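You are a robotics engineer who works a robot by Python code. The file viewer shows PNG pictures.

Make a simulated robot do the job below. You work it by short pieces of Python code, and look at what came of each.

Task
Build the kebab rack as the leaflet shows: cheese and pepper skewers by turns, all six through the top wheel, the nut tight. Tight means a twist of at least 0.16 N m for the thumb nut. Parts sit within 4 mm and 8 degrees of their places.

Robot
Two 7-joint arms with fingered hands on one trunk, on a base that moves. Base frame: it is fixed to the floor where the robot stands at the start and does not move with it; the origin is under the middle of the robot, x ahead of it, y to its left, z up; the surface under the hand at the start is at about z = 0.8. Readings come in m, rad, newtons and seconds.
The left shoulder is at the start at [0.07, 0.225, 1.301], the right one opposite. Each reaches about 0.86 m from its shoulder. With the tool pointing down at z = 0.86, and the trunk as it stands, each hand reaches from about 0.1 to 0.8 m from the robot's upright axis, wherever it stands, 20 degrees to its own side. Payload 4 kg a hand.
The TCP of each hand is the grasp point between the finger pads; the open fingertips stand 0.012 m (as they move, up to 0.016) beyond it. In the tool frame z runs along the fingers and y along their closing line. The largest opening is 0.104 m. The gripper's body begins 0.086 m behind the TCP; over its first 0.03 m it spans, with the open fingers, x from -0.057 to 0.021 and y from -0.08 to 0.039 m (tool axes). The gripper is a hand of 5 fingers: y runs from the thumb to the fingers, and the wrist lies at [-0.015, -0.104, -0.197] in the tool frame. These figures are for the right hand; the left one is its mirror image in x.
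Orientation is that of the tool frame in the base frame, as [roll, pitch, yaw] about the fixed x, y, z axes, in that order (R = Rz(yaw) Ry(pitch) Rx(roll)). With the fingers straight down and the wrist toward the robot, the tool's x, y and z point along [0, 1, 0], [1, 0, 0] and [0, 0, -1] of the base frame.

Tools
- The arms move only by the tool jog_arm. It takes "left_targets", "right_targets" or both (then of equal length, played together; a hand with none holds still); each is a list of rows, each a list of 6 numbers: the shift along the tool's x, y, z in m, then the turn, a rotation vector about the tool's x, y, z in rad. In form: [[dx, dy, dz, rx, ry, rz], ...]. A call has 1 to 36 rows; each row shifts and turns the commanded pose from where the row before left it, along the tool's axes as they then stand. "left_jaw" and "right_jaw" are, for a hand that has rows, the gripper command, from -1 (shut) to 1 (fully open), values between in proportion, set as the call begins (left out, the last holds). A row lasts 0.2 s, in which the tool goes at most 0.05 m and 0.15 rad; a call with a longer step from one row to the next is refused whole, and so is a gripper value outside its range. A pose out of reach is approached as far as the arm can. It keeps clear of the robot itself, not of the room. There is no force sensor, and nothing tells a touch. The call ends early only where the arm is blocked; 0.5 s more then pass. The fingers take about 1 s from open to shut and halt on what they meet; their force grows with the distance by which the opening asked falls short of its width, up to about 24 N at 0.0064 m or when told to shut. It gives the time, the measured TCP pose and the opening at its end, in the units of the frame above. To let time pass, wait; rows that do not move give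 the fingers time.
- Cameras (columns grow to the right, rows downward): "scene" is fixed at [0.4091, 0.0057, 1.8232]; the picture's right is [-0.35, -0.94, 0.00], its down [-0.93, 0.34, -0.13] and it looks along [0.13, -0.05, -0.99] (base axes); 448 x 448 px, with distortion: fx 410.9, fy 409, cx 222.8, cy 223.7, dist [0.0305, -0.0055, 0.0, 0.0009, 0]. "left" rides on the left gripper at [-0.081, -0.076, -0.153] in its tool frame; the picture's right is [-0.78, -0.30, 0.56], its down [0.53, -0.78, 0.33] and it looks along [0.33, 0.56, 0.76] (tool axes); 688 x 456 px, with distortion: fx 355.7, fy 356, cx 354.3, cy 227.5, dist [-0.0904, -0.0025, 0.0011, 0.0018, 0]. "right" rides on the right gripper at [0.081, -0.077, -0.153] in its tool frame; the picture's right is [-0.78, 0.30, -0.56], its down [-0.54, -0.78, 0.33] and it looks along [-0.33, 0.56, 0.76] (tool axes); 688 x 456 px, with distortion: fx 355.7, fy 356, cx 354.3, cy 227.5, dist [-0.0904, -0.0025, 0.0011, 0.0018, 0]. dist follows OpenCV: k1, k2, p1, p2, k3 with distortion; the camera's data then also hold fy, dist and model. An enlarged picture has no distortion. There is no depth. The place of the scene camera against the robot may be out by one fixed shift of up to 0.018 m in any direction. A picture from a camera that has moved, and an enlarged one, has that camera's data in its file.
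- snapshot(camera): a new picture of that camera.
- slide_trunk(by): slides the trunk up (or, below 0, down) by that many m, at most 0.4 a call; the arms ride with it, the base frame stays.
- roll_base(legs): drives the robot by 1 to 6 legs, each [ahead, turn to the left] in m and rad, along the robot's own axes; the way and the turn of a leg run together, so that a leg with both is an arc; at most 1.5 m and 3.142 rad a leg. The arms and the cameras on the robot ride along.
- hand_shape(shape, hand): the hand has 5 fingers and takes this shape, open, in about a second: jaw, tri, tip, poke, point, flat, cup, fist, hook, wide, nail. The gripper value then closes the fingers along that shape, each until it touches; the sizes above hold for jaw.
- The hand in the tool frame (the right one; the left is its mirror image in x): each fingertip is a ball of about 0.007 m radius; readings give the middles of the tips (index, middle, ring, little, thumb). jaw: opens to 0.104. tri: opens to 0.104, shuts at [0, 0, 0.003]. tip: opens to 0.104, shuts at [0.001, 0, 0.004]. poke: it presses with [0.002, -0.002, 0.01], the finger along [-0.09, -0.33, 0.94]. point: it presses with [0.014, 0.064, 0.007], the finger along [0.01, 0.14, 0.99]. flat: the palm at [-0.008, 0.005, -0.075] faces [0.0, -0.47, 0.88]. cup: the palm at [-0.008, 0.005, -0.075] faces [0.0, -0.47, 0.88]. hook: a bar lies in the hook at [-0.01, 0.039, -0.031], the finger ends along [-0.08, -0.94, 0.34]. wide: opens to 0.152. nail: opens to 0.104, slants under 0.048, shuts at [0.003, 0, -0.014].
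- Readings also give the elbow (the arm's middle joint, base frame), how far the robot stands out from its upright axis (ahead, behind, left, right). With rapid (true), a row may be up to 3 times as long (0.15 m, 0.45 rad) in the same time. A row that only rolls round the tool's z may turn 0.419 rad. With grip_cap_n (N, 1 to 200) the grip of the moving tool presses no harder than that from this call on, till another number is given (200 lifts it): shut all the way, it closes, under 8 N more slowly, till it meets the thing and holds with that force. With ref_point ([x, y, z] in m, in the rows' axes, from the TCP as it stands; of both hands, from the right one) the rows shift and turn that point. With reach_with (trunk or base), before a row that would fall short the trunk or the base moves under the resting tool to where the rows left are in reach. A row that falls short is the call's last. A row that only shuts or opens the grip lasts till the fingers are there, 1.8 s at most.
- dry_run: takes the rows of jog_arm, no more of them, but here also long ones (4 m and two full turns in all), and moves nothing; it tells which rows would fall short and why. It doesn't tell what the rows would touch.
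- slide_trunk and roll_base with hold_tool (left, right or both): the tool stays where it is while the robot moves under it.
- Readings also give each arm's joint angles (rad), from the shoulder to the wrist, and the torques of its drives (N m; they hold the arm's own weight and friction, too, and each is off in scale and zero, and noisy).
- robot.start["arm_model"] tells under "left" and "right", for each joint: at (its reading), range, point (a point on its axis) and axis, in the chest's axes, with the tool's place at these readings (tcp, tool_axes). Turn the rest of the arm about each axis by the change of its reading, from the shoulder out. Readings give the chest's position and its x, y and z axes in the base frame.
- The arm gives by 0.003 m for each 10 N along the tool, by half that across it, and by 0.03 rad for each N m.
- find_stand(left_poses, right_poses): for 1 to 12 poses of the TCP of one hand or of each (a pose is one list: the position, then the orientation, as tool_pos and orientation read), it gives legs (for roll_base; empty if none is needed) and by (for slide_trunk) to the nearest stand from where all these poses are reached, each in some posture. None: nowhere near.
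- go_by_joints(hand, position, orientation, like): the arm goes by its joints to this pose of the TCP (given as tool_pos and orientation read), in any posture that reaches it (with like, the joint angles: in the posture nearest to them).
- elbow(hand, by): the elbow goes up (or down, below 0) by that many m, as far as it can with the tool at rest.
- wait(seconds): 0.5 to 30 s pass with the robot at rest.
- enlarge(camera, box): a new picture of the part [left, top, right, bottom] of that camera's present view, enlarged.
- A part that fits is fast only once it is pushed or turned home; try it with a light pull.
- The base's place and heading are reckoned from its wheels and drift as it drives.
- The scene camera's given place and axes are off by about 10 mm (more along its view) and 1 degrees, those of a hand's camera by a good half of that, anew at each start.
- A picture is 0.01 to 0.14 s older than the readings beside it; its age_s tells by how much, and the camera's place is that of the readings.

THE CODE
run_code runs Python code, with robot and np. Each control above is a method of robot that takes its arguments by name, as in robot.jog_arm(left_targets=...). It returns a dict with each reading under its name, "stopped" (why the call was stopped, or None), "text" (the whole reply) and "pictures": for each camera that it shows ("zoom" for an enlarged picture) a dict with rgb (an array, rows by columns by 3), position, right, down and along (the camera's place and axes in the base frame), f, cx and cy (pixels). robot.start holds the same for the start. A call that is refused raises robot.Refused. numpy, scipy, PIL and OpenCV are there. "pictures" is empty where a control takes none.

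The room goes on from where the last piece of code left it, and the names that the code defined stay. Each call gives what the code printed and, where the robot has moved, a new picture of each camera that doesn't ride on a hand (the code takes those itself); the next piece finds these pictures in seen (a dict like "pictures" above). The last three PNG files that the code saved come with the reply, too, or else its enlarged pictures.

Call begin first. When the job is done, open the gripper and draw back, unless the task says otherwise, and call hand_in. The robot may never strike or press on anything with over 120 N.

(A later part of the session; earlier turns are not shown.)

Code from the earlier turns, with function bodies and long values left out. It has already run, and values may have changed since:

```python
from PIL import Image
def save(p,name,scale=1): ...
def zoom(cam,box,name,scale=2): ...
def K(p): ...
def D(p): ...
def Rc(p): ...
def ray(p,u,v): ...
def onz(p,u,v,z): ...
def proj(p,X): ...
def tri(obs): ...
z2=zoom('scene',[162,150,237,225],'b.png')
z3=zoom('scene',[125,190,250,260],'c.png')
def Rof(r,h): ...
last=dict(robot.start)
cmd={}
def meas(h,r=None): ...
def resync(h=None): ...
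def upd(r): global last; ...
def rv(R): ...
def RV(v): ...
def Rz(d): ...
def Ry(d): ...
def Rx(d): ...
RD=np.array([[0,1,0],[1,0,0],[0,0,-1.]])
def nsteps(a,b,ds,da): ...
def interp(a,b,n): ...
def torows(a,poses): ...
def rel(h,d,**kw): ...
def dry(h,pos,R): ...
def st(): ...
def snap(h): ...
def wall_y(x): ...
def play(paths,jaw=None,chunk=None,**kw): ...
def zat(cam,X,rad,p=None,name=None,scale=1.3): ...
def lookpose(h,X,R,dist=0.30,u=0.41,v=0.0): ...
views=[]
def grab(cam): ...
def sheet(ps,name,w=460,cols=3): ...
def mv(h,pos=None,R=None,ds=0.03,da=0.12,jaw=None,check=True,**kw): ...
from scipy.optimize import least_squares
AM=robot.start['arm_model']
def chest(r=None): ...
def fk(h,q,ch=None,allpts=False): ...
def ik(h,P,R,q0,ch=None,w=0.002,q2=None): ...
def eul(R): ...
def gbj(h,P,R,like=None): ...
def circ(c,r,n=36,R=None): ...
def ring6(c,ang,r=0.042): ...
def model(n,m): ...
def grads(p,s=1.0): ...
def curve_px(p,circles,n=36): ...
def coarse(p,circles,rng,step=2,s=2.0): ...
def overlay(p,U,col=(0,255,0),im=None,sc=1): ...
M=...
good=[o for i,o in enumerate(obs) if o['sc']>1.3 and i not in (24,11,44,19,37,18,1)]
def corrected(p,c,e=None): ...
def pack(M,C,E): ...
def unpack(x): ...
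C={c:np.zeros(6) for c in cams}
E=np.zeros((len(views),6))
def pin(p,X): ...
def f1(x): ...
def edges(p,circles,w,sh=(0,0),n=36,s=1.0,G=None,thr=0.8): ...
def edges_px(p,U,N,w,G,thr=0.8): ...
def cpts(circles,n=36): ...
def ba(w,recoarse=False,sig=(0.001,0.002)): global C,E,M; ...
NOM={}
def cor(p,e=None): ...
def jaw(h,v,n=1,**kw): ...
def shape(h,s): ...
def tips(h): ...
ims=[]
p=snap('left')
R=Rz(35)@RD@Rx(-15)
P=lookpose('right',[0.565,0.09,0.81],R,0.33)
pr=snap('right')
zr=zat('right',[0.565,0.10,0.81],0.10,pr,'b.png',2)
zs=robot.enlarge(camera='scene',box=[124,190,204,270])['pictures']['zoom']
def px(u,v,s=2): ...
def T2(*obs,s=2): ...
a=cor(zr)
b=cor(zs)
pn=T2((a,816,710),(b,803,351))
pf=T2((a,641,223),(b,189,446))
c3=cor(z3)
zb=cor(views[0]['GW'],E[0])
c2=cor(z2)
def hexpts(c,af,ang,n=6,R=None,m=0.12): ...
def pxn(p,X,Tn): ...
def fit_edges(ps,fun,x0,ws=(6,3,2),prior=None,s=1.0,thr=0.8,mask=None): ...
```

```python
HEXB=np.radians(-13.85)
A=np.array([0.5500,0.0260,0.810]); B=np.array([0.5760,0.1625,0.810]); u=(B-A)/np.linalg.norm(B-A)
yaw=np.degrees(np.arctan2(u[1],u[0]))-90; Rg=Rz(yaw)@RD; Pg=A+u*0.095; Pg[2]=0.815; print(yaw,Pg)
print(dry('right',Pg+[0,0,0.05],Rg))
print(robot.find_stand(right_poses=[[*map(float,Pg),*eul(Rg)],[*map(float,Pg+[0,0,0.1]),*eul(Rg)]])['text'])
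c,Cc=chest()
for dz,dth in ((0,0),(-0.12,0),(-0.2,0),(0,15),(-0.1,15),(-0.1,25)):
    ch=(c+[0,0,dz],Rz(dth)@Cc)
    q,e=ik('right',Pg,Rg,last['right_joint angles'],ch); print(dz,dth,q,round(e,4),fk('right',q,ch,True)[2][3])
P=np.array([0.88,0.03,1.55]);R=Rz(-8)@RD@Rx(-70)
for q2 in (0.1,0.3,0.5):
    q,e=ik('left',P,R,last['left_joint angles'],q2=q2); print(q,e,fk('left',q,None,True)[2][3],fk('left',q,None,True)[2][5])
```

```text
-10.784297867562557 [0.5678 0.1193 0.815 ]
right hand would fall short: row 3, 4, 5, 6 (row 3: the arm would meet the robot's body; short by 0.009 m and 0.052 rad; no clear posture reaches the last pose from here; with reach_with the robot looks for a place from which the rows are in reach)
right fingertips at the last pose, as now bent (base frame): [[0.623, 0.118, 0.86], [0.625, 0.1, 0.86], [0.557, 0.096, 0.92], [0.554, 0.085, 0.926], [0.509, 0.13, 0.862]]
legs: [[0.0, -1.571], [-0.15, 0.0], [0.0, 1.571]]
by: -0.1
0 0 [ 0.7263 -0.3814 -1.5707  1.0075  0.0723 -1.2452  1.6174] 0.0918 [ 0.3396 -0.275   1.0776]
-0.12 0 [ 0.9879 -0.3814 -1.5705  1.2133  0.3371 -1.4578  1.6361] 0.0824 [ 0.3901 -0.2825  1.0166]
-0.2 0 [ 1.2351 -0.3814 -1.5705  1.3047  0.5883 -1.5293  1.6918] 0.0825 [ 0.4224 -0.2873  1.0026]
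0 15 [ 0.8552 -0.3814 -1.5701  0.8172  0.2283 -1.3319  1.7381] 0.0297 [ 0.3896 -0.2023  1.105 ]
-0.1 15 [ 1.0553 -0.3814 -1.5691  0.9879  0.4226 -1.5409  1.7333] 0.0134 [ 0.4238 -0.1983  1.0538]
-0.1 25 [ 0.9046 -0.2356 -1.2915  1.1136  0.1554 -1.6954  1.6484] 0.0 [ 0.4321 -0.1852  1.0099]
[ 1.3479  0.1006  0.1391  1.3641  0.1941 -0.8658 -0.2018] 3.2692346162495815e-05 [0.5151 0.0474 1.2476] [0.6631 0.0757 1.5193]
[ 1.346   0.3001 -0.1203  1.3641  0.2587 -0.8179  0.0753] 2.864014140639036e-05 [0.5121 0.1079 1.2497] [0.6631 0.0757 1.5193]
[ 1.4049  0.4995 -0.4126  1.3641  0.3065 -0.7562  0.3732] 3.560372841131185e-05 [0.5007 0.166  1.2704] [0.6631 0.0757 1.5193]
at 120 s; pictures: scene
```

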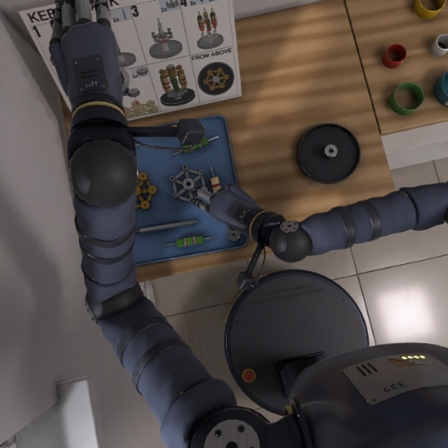

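```python
rng=np.random.default_rng(0)
def iks(h,P,R,n=40,ch=None):
    rg=np.array(AM[h]['range']); out=[]
    for i in range(n):
        q0=rng.uniform(rg[:,0],rg[:,1]); q0[1]=rng.uniform(-0.2,1.3); q0[0]=rng.uniform(-.5,1.8)
        q,e=ik(h,P,R,q0,ch,w=0.0005)
        if e<0.001 and q[1]<1.57:
            el=fk(h,q,ch,True)[2][3]; out.append((min((q-rg[:,0]).min(),(rg[:,1]-q).min()),q,el))
    out.sort(key=lambda t:-t[0]); return out
for R in (Rg,Rz(180)@Rg):
    o=iks('left',Pg,R,30); print(len(o))
    for t in o[:8]: print(round(t[0],2),t[1].round(2),t[2].round(2))
```

```text
27
0.64 [-0.2   0.25  0.23  1.87  0.41 -1.09 -0.2 ] [0.16 0.15 0.98]
0.64 [-0.21  0.77 -0.2   1.87  0.44 -0.85  0.42] [0.19 0.29 1.06]
0.64 [-0.18  0.85 -0.29  1.87  0.42 -0.81  0.53] [0.21 0.31 1.08]
0.64 [-0.12  0.95 -0.42  1.87  0.4  -0.77  0.67] [0.22 0.32 1.1 ]
0.64 [-0.19  0.83 -0.26  1.87  0.43 -0.82  0.5 ] [0.2  0.3  1.08]
0.64 [ 0.01  1.07 -0.63  1.87  0.35 -0.72  0.86] [0.25 0.34 1.13]
0.64 [ 0.24  1.17 -0.96  1.87  0.28 -0.67  1.09] [0.28 0.35 1.16]
0.64 [ 0.49  1.21 -1.27  1.87  0.22 -0.64  1.26] [0.3  0.35 1.19]
25
0.49 [ 1.2   0.7  -1.91  1.15 -1.34  1.52  0.37] [0.46 0.22 1.2 ]
0.37 [ 1.34  0.65 -2.2   1.15 -1.14  1.4   0.33] [0.48 0.2  1.23]
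0.35 [ 1.04  0.73 -1.6   1.15 -1.53  1.65  0.39] [0.44 0.23 1.17]
0.22 [ 0.88  0.71 -1.3   1.15 -1.73  1.78  0.38] [0.42 0.23 1.14]
0.21 [ 0.86  0.71 -1.27  1.15  1.4  -1.79 -2.76] [0.42 0.23 1.13]
0.15 [ 1.43  0.58 -2.42  1.15 -0.96  1.3   0.27] [0.49 0.19 1.25]
0.14 [ 1.36 -0.26  2.26  1.15 -2.23 -1.28  2.48] [ 0.49 -0.06  1.22]
0.08 [ 0.73 -0.3   1.    1.15 -1.18 -1.92  2.39] [ 0.4  -0.05  1.07]
at 120 s; pictures: none, as the robot has not moved
```

```python
Pg=A+u*0.103; Pg[2]=0.815
R=Rz(70)@RD@Rx(-30); P=lookpose('right',Pg,R,0.45); print(P)
print(mv('right',P,R)); shape('right','fist')
shape('left','tri'); jaw('left',-0.25)
upd(robot.elbow(hand='left',by=-0.05))
print(mv('left',[0.62,0.10,1.02],Rg)); st()
```

```text
[ 0.5643 -0.1052  0.9868]
True
True
left [0.6185 0.0989 1.0221] err [-1.5 -1.1  2.1] [ 0.2315 -0.0097 -0.0902] w 0.0384 
   q [0.215, 0.449, 0.154, 2.117, 0.496, -1.695, 0.077] elb [0.2931, 0.191, 1.014]
right [ 0.5639 -0.1061  0.9871] err [-0.3692 -0.8857  0.2563] [ 0.2201  0.1026 -0.145 ] w 0.0 
   q [1.354, 0.435, -1.916, 1.717, 0.62, -0.007, 0.677] elb [0.3994, -0.5516, 1.2292]
t 131.8 chest [0.0854, -0.1525, 1.3001] [0.0882, -0.1522, -0.152] [0.555, 0.27, 0.437, 0.418]
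at 132 s; pictures: scene
```

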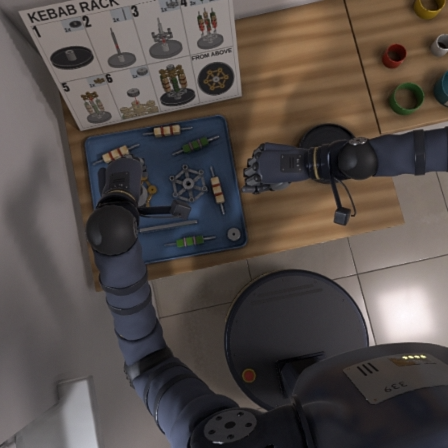

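```python
def lmv(h,pos=None,R=None,**kw):
    pos=cmd[h][0].copy() if pos is None else pos; R=cmd[h][1].copy() if R is None else R
    for i in range(5):
        if mv(h,pos,R,**kw): return True
        e=last['left_elbow']
        if h=='left' and not last.get('stopped') and wall_y(e[0])-e[1]<0.125:
            upd(robot.elbow(hand='left',by=-0.04)); print('elbow lowered',e,'->',last['left_elbow'])
        else: return False
    return False
def best(h,p=None):
    # tool pose: mean of the reading and of the camera's place
    p=p or snap(h); P,R=meas(h); t,Rm=NOM[h]
    R2=Rc(corrected(p,np.zeros(6)))@Rm.T; Rb=R@RV(0.5*rv(R.T@R2))
    return 0.5*(P+np.array(p['position'])-Rb@t),Rb
def look(cam,X,rad,name=None,scale=2,marks=None):
    z=zat(cam,X,rad)
    if z is None: print('not in view'); return None
    q=cor(z)
    if name:
        im=overlay(q,proj(q,marks) if marks is not None else [],sc=scale); Image.fromarray(im).save(name)
    return q
def tipsw(h):
    P,R=meas(h); return P+tips(h)@R.T
print(lmv('left',Pg+[0,0,0.03],Rg)); st()
mk=np.vstack([np.linspace(A,B,15)+[0,0,0.006],tipsw('left')[[0,1,4]]])
look('left',Pg+[0,0,0.015],0.06,'a.png',marks=mk); look('right',Pg+[0,0,0.015],0.05,'b.png',marks=mk); print(tipsw('left'))
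```

```text
True
left [0.5695 0.1275 0.8457] err [0.2275 0.3191 0.7   ] [ 0.2315 -0.0097 -0.0902] w 0.0384 
   q [-0.201, 0.344, 0.209, 1.948, 0.447, -1.152, -0.108] elb [0.1623, 0.1791, 0.9927]
right [ 0.5637 -0.1058  0.9872] err [-0.5692 -0.5857  0.3563] [ 0.2201  0.1026 -0.145 ] w 0.0 
   q [1.356, 0.435, -1.916, 1.719, 0.62, -0.007, 0.677] elb [0.3994, -0.5516, 1.2292]
t 134.9 chest [0.0861, -0.1525, 1.299] [0.0882, -0.1522, -0.152] [0.523, 0.27, 0.411, 0.418]
[[0.5931 0.1138 0.8417]
 [0.5972 0.1299 0.841 ]
 [0.5672 0.1525 0.9014]
 [0.5683 0.1655 0.908 ]
 [0.5423 0.1328 0.843 ]]
at 135 s; pictures: scene, a.png, b.png
```

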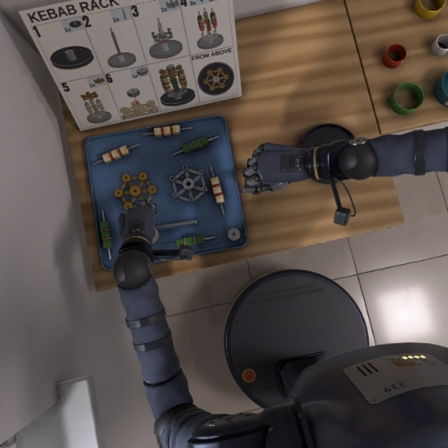

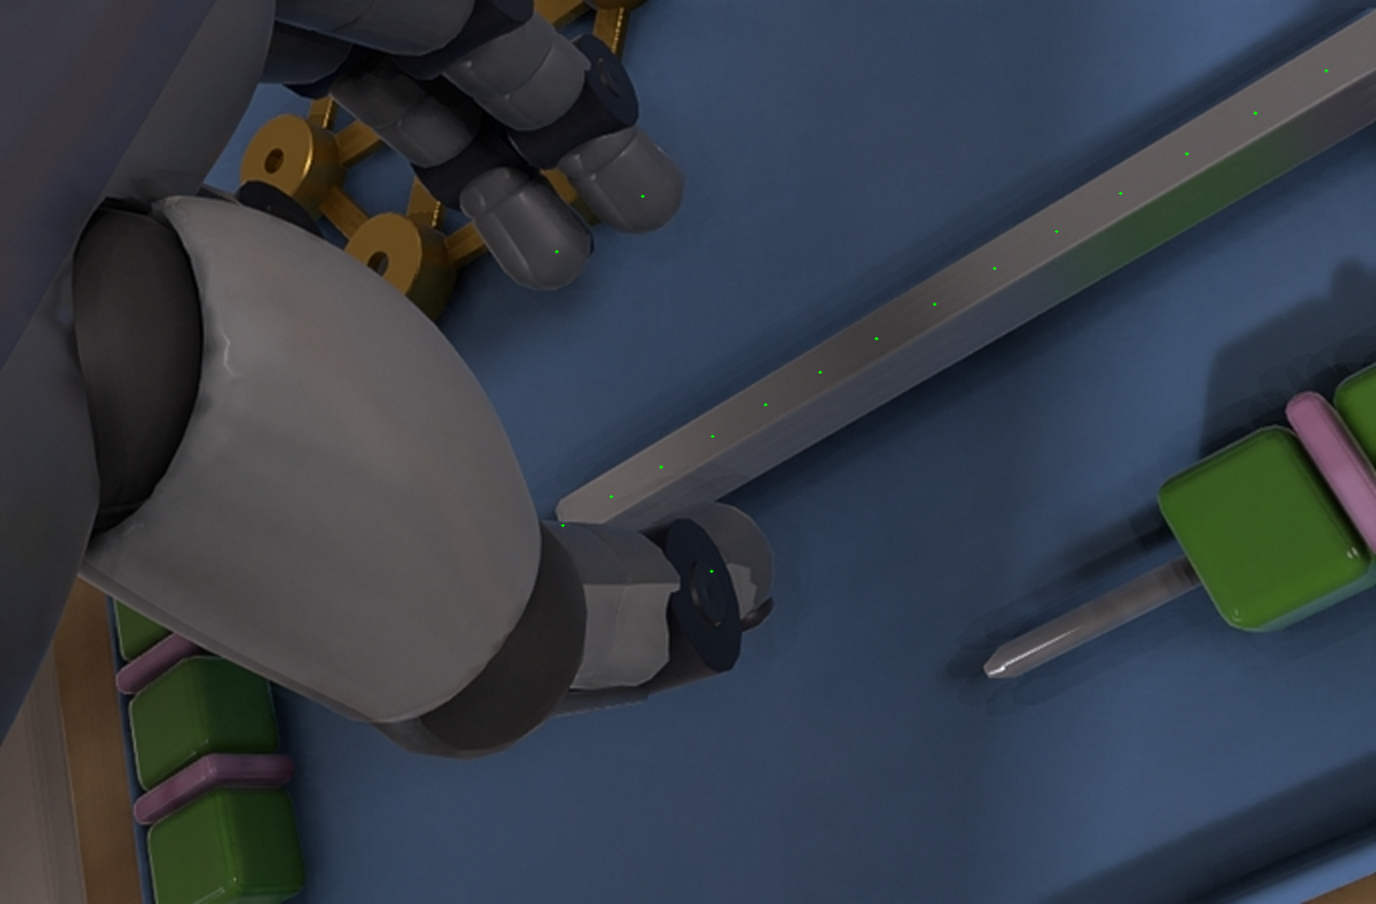

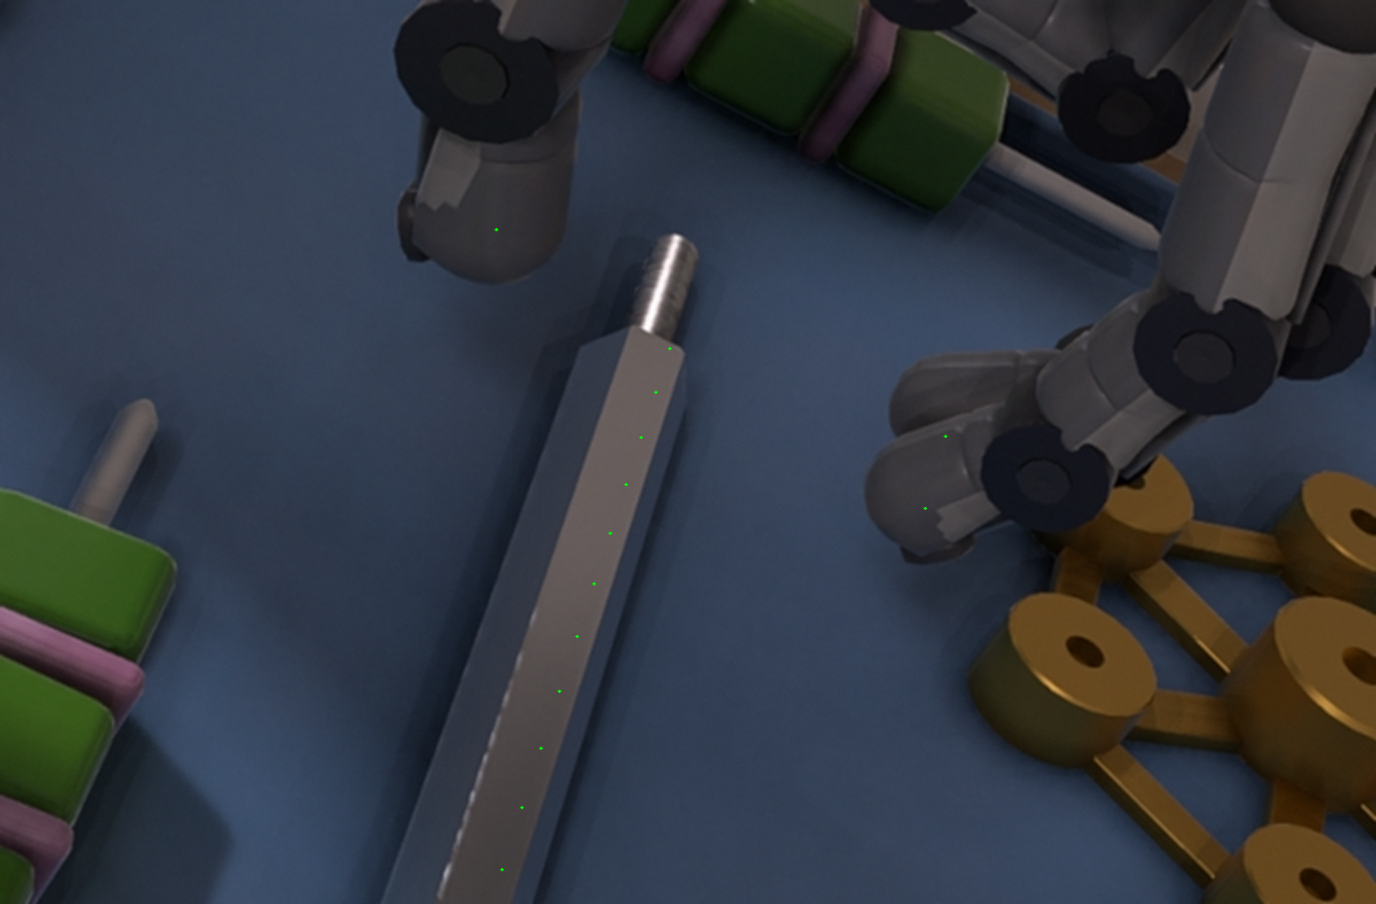

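```python
print(lmv('left',Pg+[-0.0003,0,0.0],Rg,ds=0.008)); st(); print(tipsw('left')[[0,1,4]])
look('right',Pg,0.05,'a.png')
jaw('left',-1,grip_cap_n=7); print(last['left_width'],tips('left')[[0,1,4]]); st()
look('right',Pg,0.05,'b.png'); look('left',Pg,0.05,'c.png')
```

```text
True
left [0.5683 0.1266 0.8162] err [-0.6725 -0.5809  1.2   ] [ 0.2315 -0.0097 -0.0902] w 0.0384 
   q [-0.209, 0.316, 0.199, 1.866, 0.436, -1.065, -0.15] elb [0.1604, 0.1728, 0.9936]
right [ 0.5639 -0.1062  0.9872] err [-0.3692 -0.9857  0.3563] [ 0.2201  0.1026 -0.145 ] w 0.0 
   q [1.354, 0.435, -1.916, 1.717, 0.62, -0.007, 0.677] elb [0.3994, -0.5516, 1.2292]
t 137.1 chest [0.0852, -0.1514, 1.3003] [0.0882, -0.1522, -0.152] [0.523, 0.27, 0.409, 0.418]
[[0.5919 0.1129 0.8122]
 [0.596  0.129  0.8115]
 [0.5411 0.1319 0.8135]]
0.009 [[-0.0085  0.0105  0.0036]
 [ 0.0092  0.0114  0.0027]
 [ 0.     -0.0114  0.0033]]
left [0.5681 0.1267 0.8166] err [-0.8725 -0.4809  1.6   ] [ 0.2315 -0.0097 -0.0902] w 0.009 
   q [-0.209, 0.316, 0.199, 1.868, 0.436, -1.066, -0.15] elb [0.1609, 0.1761, 0.9907]
right [ 0.5638 -0.1061  0.9872] err [-0.4692 -0.8857  0.3563] [ 0.2201  0.1026 -0.145 ] w 0.0 
   q [1.354, 0.435, -1.916, 1.717, 0.62, -0.007, 0.677] elb [0.3994, -0.5516, 1.2292]
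t 138.8 chest [0.0851, -0.1513, 1.3003] [0.0882, -0.1522, -0.152] [0.523, 0.27, 0.409, 0.418]
at 139 s; pictures: scene, a.png, b.png, c.png
```

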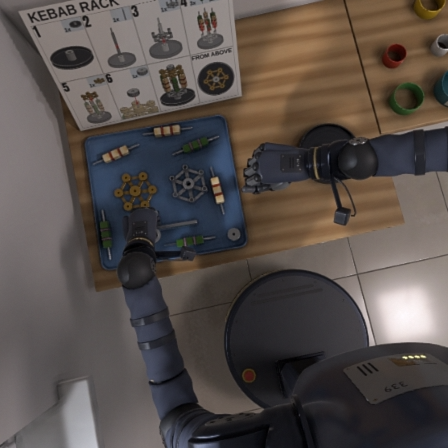

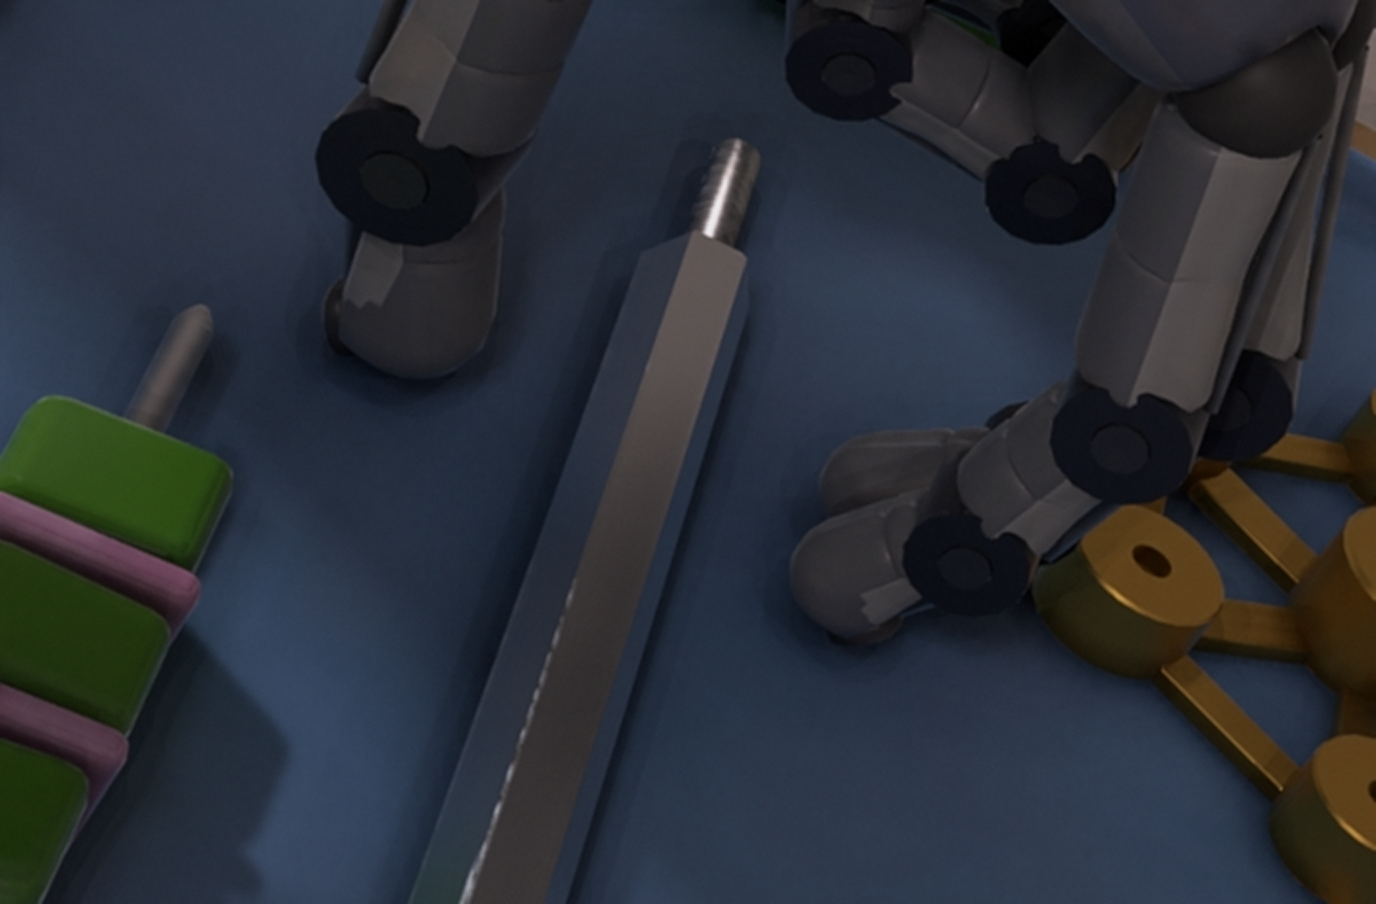

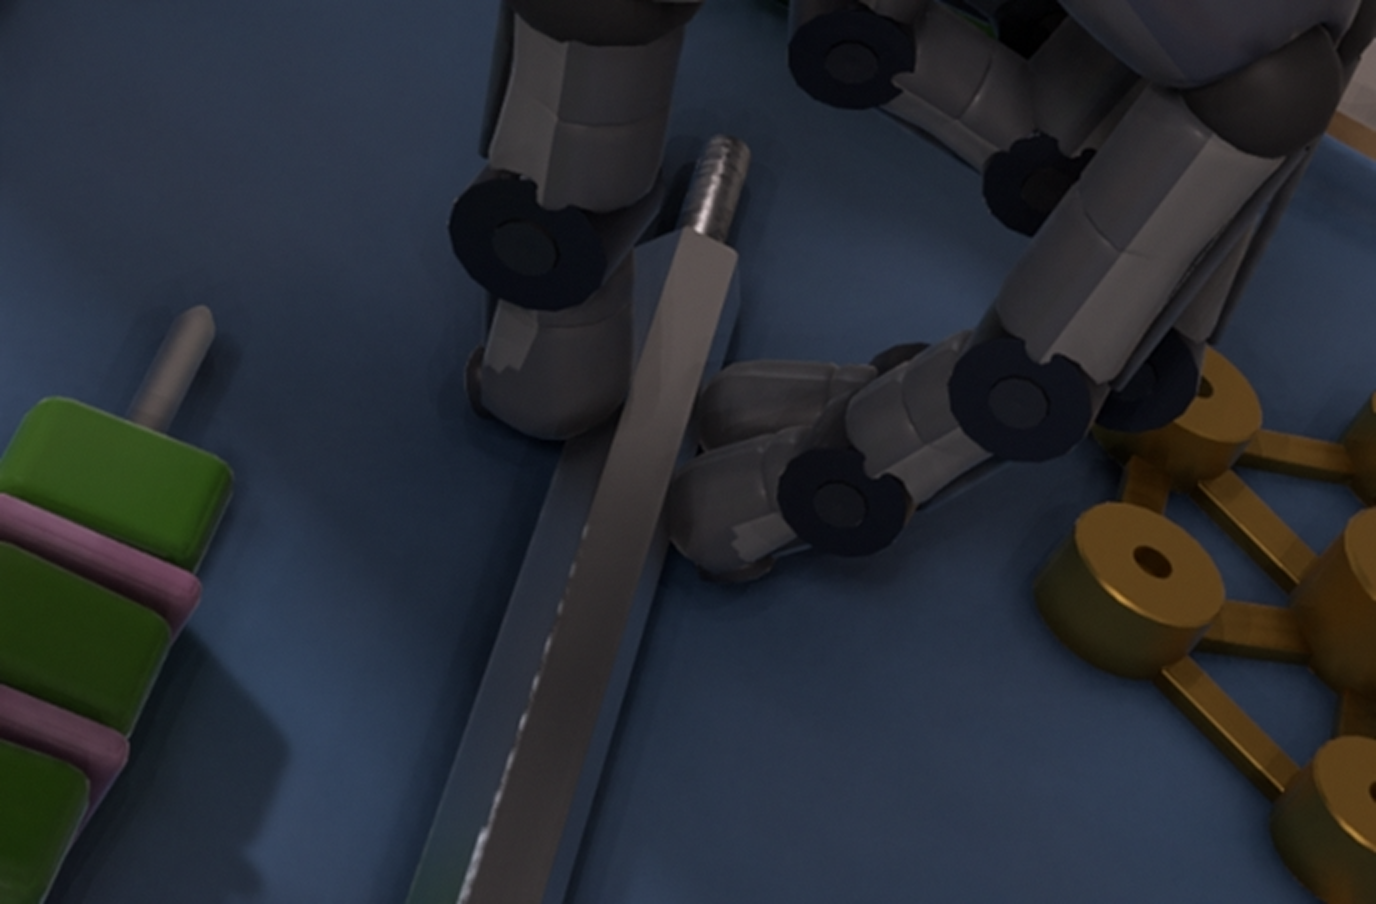

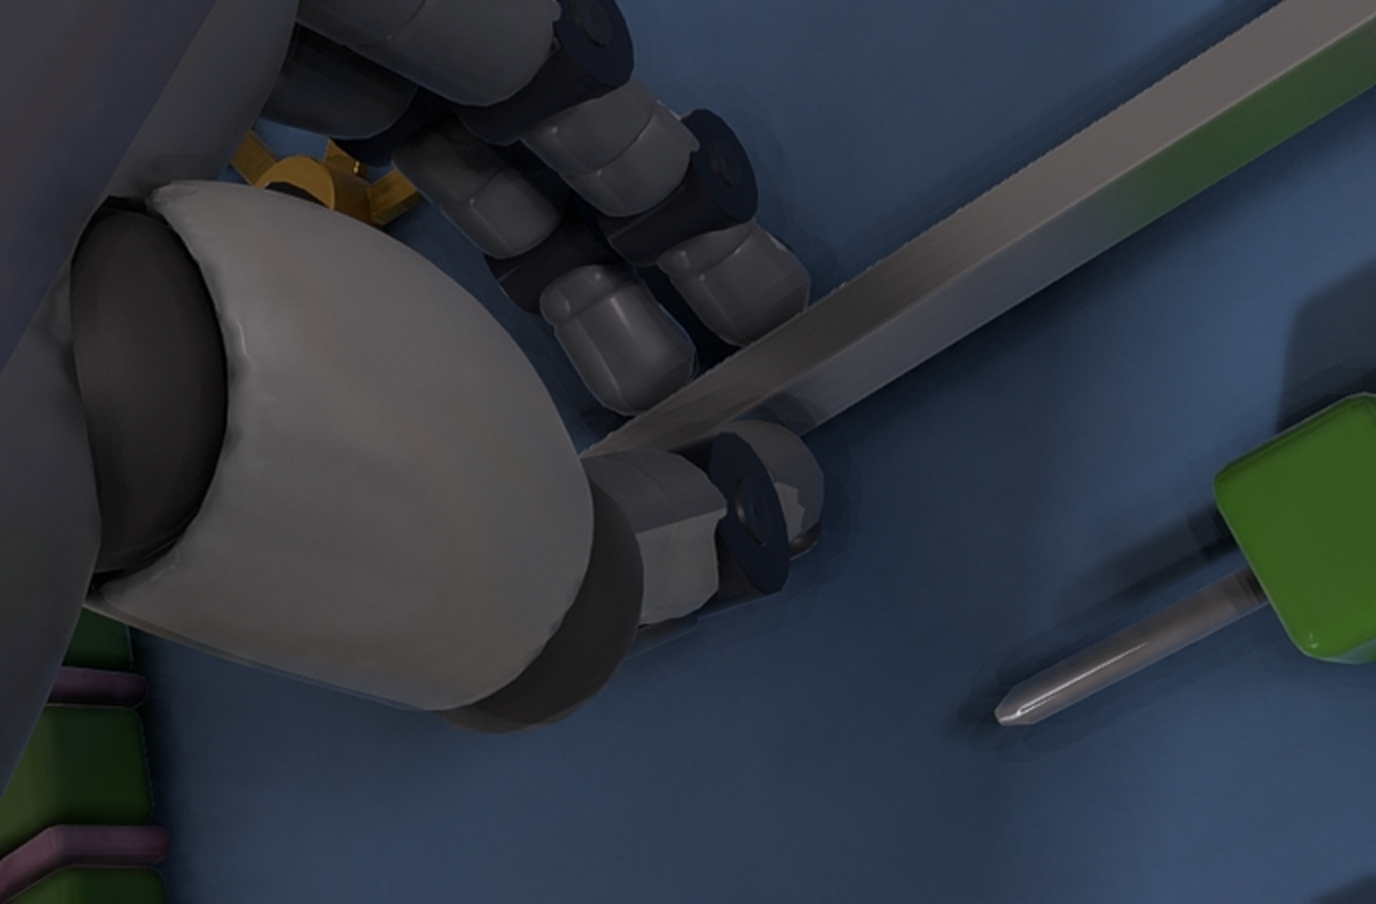

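```python
print(last['left_joint torques'])
jaw('left',-0.55); print(last['left_width'],last['left_joint torques'])
rel('left',[0,0,-0.0025]); print(meas('left')[0],last['left_joint torques'],tipsw('left')[[0,1,4]])
jaw('left',-1,grip_cap_n=7); print(last['left_width'],tips('left')[[0,1,4]],meas('left')[0],last['left_joint torques'],tipsw('left')[[0,1,4]])
look('right',Pg,0.04,'b.png')
```

```text
[3.69, 5.78, 2.96, 7.23, 0.14, 0.59, 0.19]
0.0232 [4.94, 5.41, 2.45, 7.41, 0.15, 0.7, 0.16]
[0.5691 0.1269 0.8155] [4.66, 4.71, 1.78, 5.92, 0.08, 0.64, 0.01] [[0.5867 0.1151 0.8115]
 [0.589  0.1331 0.8127]
 [0.5501 0.1304 0.8123]]
0.0077 [[-0.0092  0.0113  0.004 ]
 [ 0.0088  0.0113  0.004 ]
 [-0.0006 -0.0158  0.0037]] [0.5674 0.127  0.8168] [3.75, 5.16, 2.23, 5.1, -0.02, 0.43, 0.14] [[0.5768 0.1158 0.8128]
 [0.5802 0.1335 0.8128]
 [0.5518 0.1294 0.8131]]
at 141 s; pictures: scene, b.png
```

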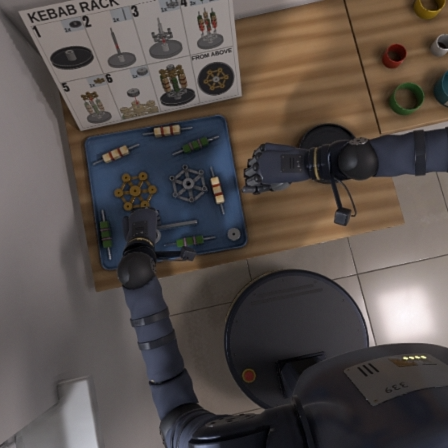

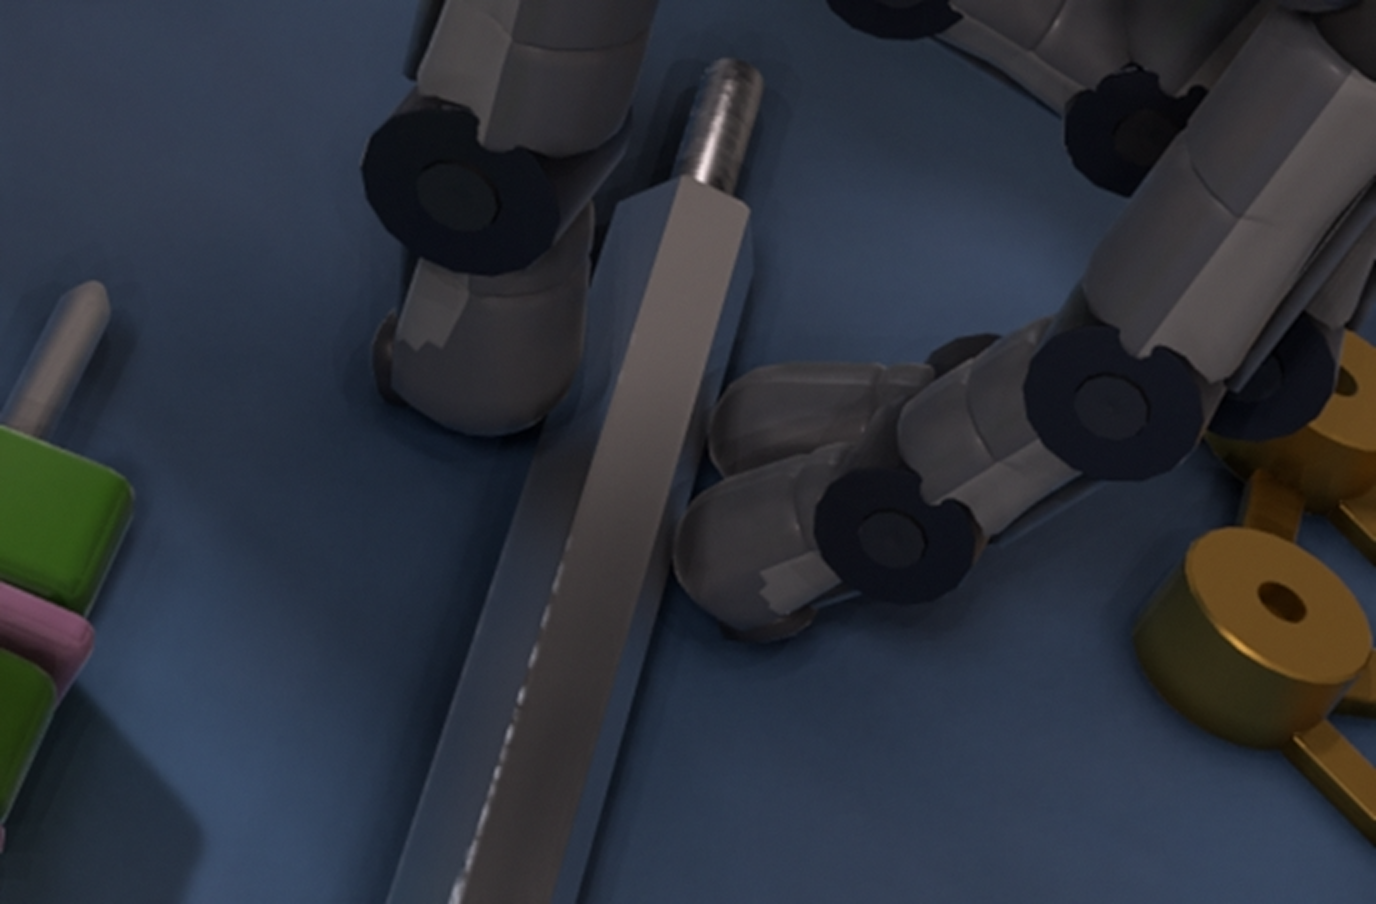

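```python
rel('left',[0,0,0.002]); jaw('left',-1,n=3,grip_cap_n=16); print(last['left_width'],tips('left')[[0,1,4]],meas('left')[0])
look('right',Pg,0.04,'a.png')
rel('left',[0,0,0.016],ds=0.004); print(last['left_width'],tips('left')[[0,1,4]],meas('left')[0])
look('right',Pg+[0,-0.03,0.01],0.07,'b.png')
```

```text
0.0052 [[-0.0085  0.0092  0.0044]
 [ 0.0085  0.0089  0.0036]
 [ 0.0004 -0.0131  0.0026]] [0.569  0.1274 0.8168]
0.0 [[-0.0091  0.0053  0.0038]
 [ 0.0091  0.004   0.0032]
 [ 0.0004 -0.0076  0.0033]] [0.568  0.1273 0.8318]
at 144 s; pictures: scene, a.png, b.png
```

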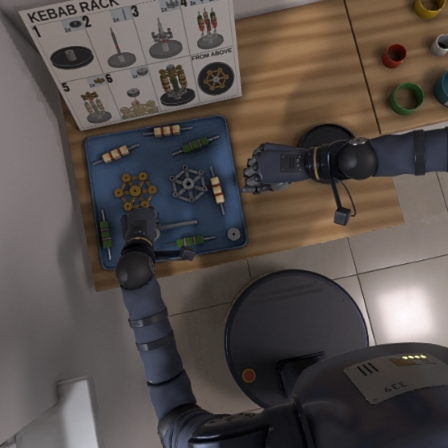

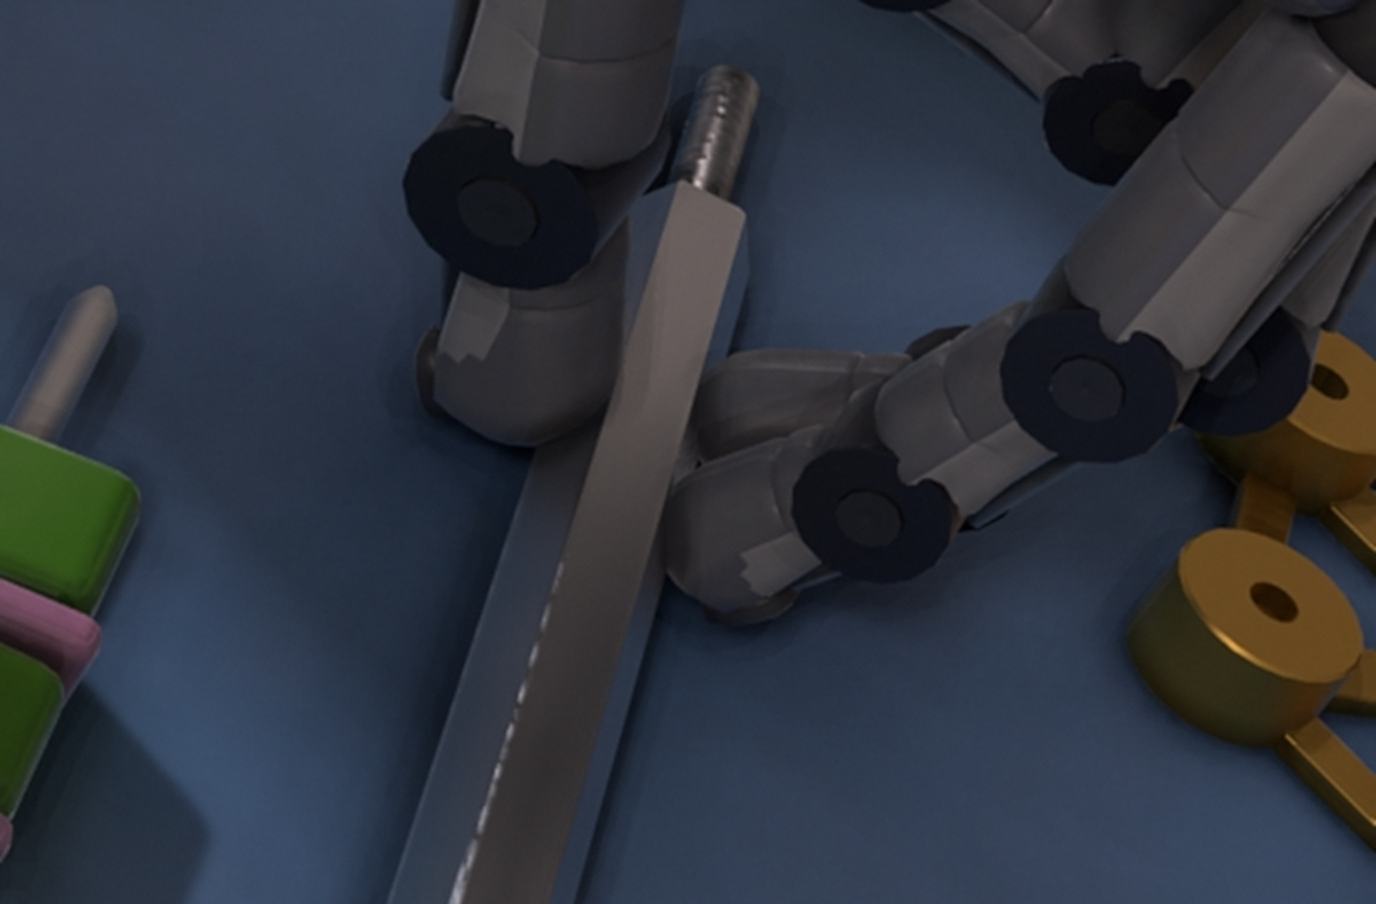

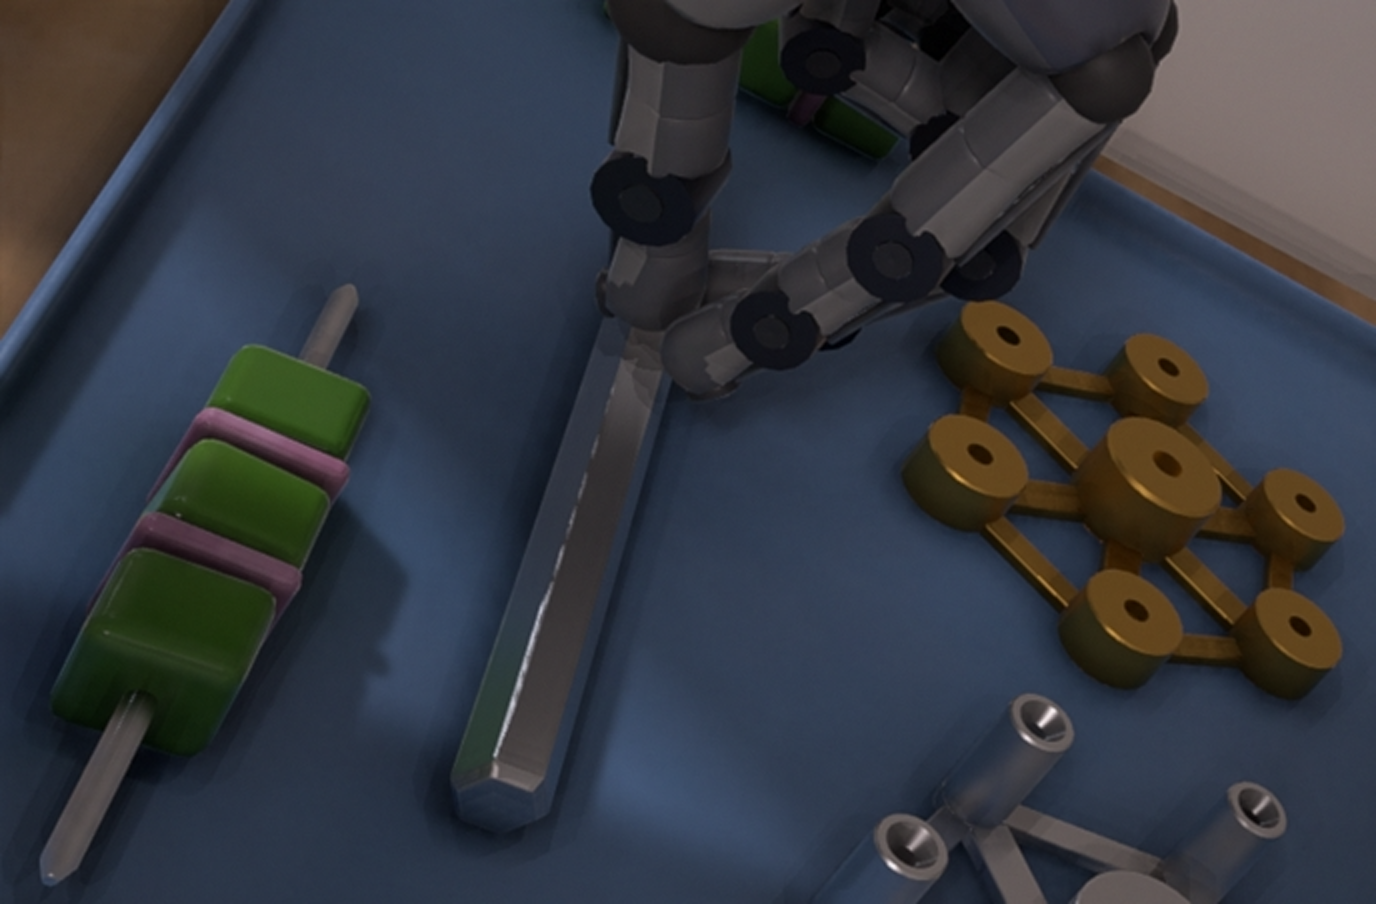

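```python
print(lmv('left',[0.565,0.10,0.89],Rg)); shape('left','nail'); jaw('left',-0.5,grip_cap_n=200); print(last['left_width'],tips('left')[[0,4]])
PL=0.1375; AF=0.012
def postfun(P0,R0,lo=0.004,hi=PL-0.003,n=24,ends=True):
    # frame: z along the post from the hex end, x a flat's normal
    def fun(x,p):
        P=P0+x[:3]; R=RV(x[3:6])@R0; X=[];Tn=[]
        cam=R0.T@(p['position']-(P0+R0[:,2]*(lo+hi)/2))
        vis=[(np.cos(k*np.pi/3)*cam[0]+np.sin(k*np.pi/3)*cam[1]-AF/2)/np.linalg.norm(cam[:2]) for k in range(6)]
        rr=AF/np.sqrt(3)-0.00005
        V=[np.array([rr*np.cos(k*np.pi/3+np.pi/6),rr*np.sin(k*np.pi/3+np.pi/6),0]) for k in range(6)]
        for k in range(6):
            a,b=vis[k],vis[(k+1)%6]
            if max(a,b)>0.0 and not (0<min(a,b)<0.15) :
                for s_ in np.linspace(lo,hi,n): X.append(V[k]+[0,0,s_]); Tn.append([0,0,1.])
            if ends and a>0.2:
                for t in (.25,.5,.75):
                    if hi>PL-0.01: X.append(V[k]*t+V[k-1]*(1-t)+[0,0,PL]); Tn.append(V[k]-V[k-1])
                    if lo<0.01: X.append(V[k]*t+V[k-1]*(1-t)+[0,0,0.0015]); Tn.append(V[k]-V[k-1])
        Tn=np.array(Tn,float); Tn/=np.linalg.norm(Tn,axis=1)[:,None]
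        return np.array(X)@R.T+P,Tn@R.T
    return fun
def showfit(ps,fun,x,names,sc=2):
    for p,nm in zip(ps,names): Image.fromarray(overlay(p,proj(p,fun(x,p)[0]),sc=sc)).save(nm)
R0=np.stack([[0,0,1.],np.cross(u,[0,0,1.]),u],1)
ql=look('left',(A+B)/2,0.075); qr=look('right',(A+B)/2,0.055)
fun=postfun(A-[0.001,0,0],R0)
x,qq,_=fit_edges([ql,qr],fun,np.zeros(6),ws=(8,4,2),prior=[.003]*3+[.02]*3); print(x,qq)
showfit([ql,qr],fun,x,['a.png','b.png'])
```

```text
True
0.0239 [[-0.003   0.0171 -0.0153]
 [-0.0025 -0.0186 -0.0162]]
[ 0.0005  0.0002 -0.0013  0.0025 -0.0165  0.015 ] (182, 0.4824468611369006, 0.8076923076923077)
at 149 s; pictures: scene, a.png, b.png
```

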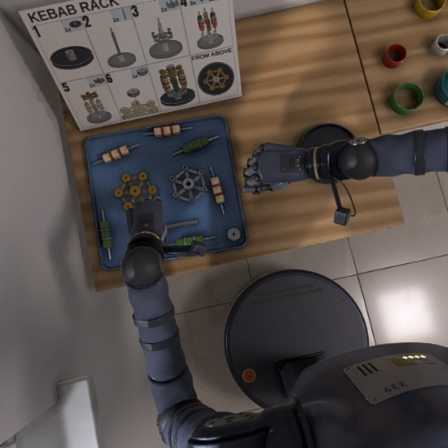

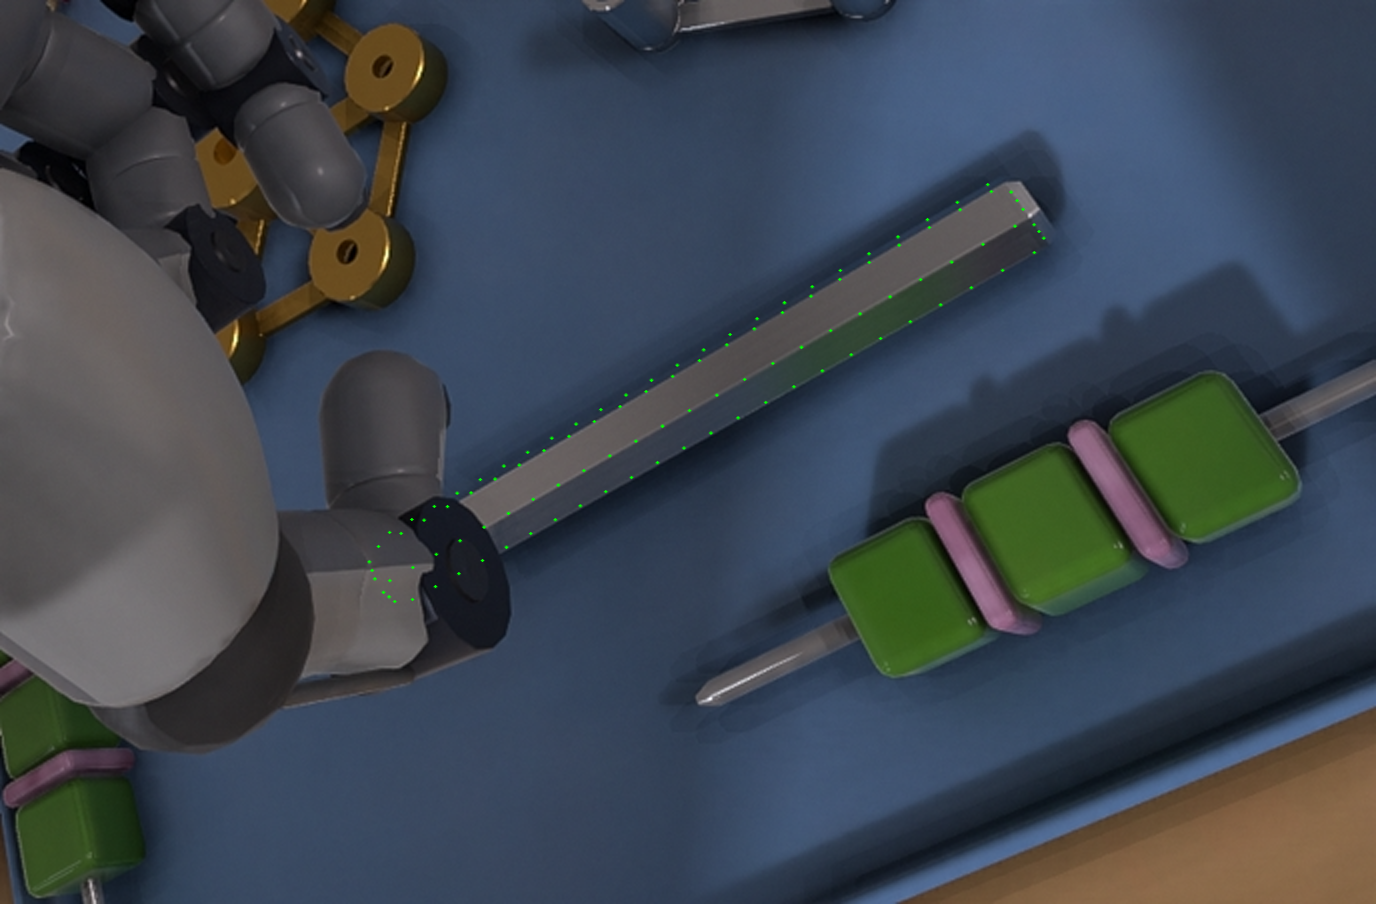

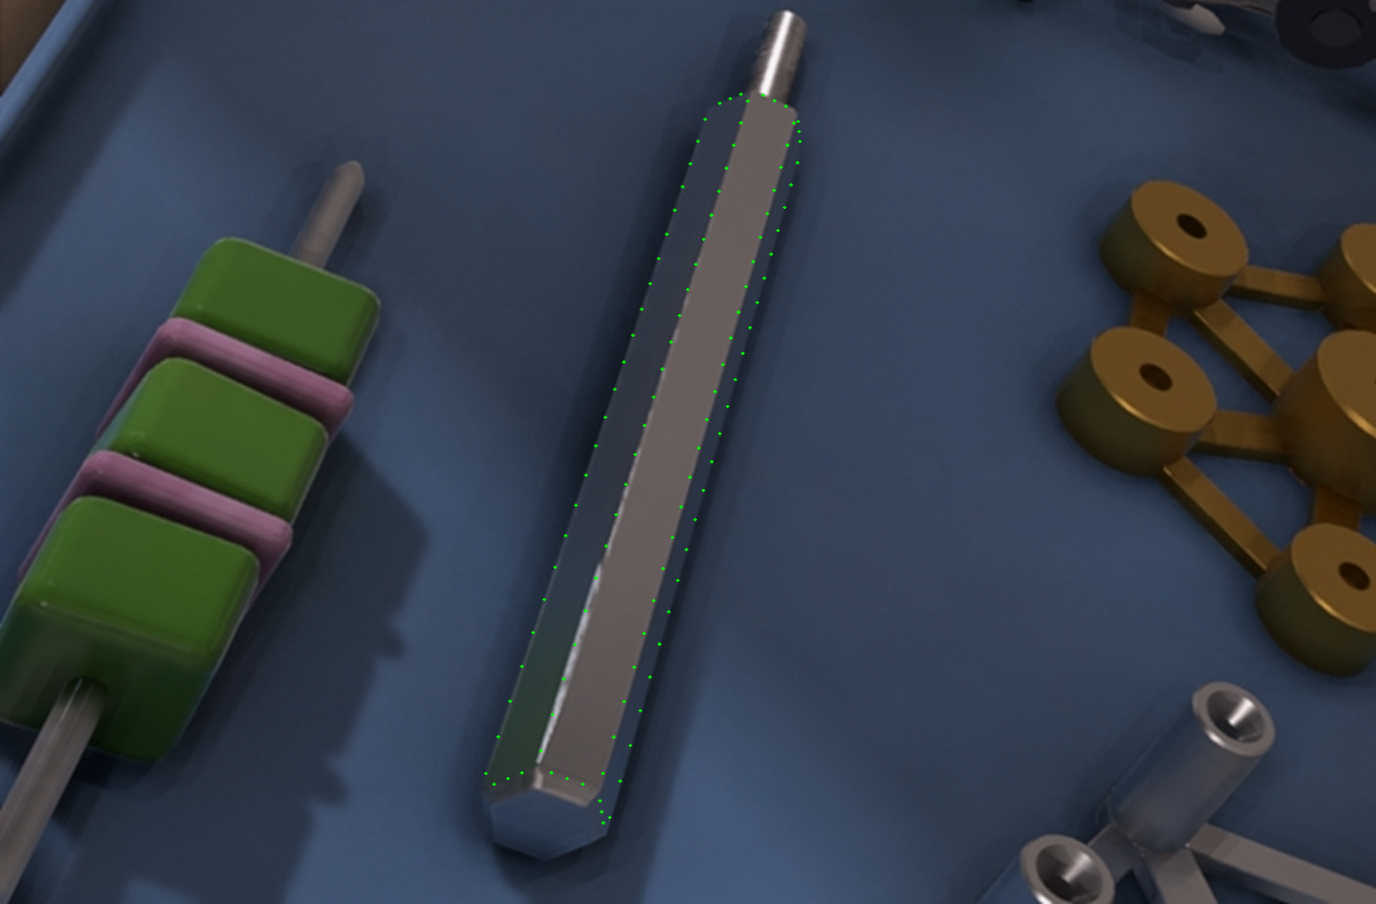

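```python
u2=(RV(x[3:6])@R0)[:,2].copy(); u2[2]=0; u2/=np.linalg.norm(u2); A2=A-[0.001,0,0]+x[:3]
Rn=Rz(np.degrees(np.arctan2(u2[1],u2[0]))-90)@RD
Pc=A2+u2*0.072; Pc[2]=0.8125
jaw('left',-0.56); tp=tips('left')[[0,4]]; print(last['left_width'],tp)
Pn=Pc-Rn@tp.mean(0); print(Pn)
print(lmv('left',Pn+[0,0,0.022],Rn)); st()
look('right',Pc+[0,0,0.015],0.05,'a.png',marks=tipsw('left')[[0,4]]); look('left',Pc+[0,0,0.01],0.05,'b.png',marks=tipsw('left')[[0,4]])
```

```text
0.0237 [[-0.004   0.0175 -0.0133]
 [-0.0017 -0.0189 -0.015 ]]
[0.5631 0.0998 0.7984]
True
left [0.5626 0.0986 0.8201] err [-0.4738 -1.1988 -0.25  ] [ 0.2614  0.1629 -0.1472] w 0.0223 
   q [-0.215, 0.278, 0.147, 1.922, 0.346, -1.091, -0.075] elb [0.1552, 0.1586, 0.9879]
right [ 0.5642 -0.1055  0.9859] err [-0.0692 -0.2857 -0.9437] [ 0.2201  0.1026 -0.145 ] w 0.0 
   q [1.353, 0.435, -1.916, 1.717, 0.62, -0.007, 0.677] elb [0.3994, -0.5516, 1.2292]
t 151.2 chest [0.0863, -0.1519, 1.3003] [0.0882, -0.1522, -0.152] [0.523, 0.27, 0.381, 0.418]
at 151 s; pictures: scene, a.png, b.png
```

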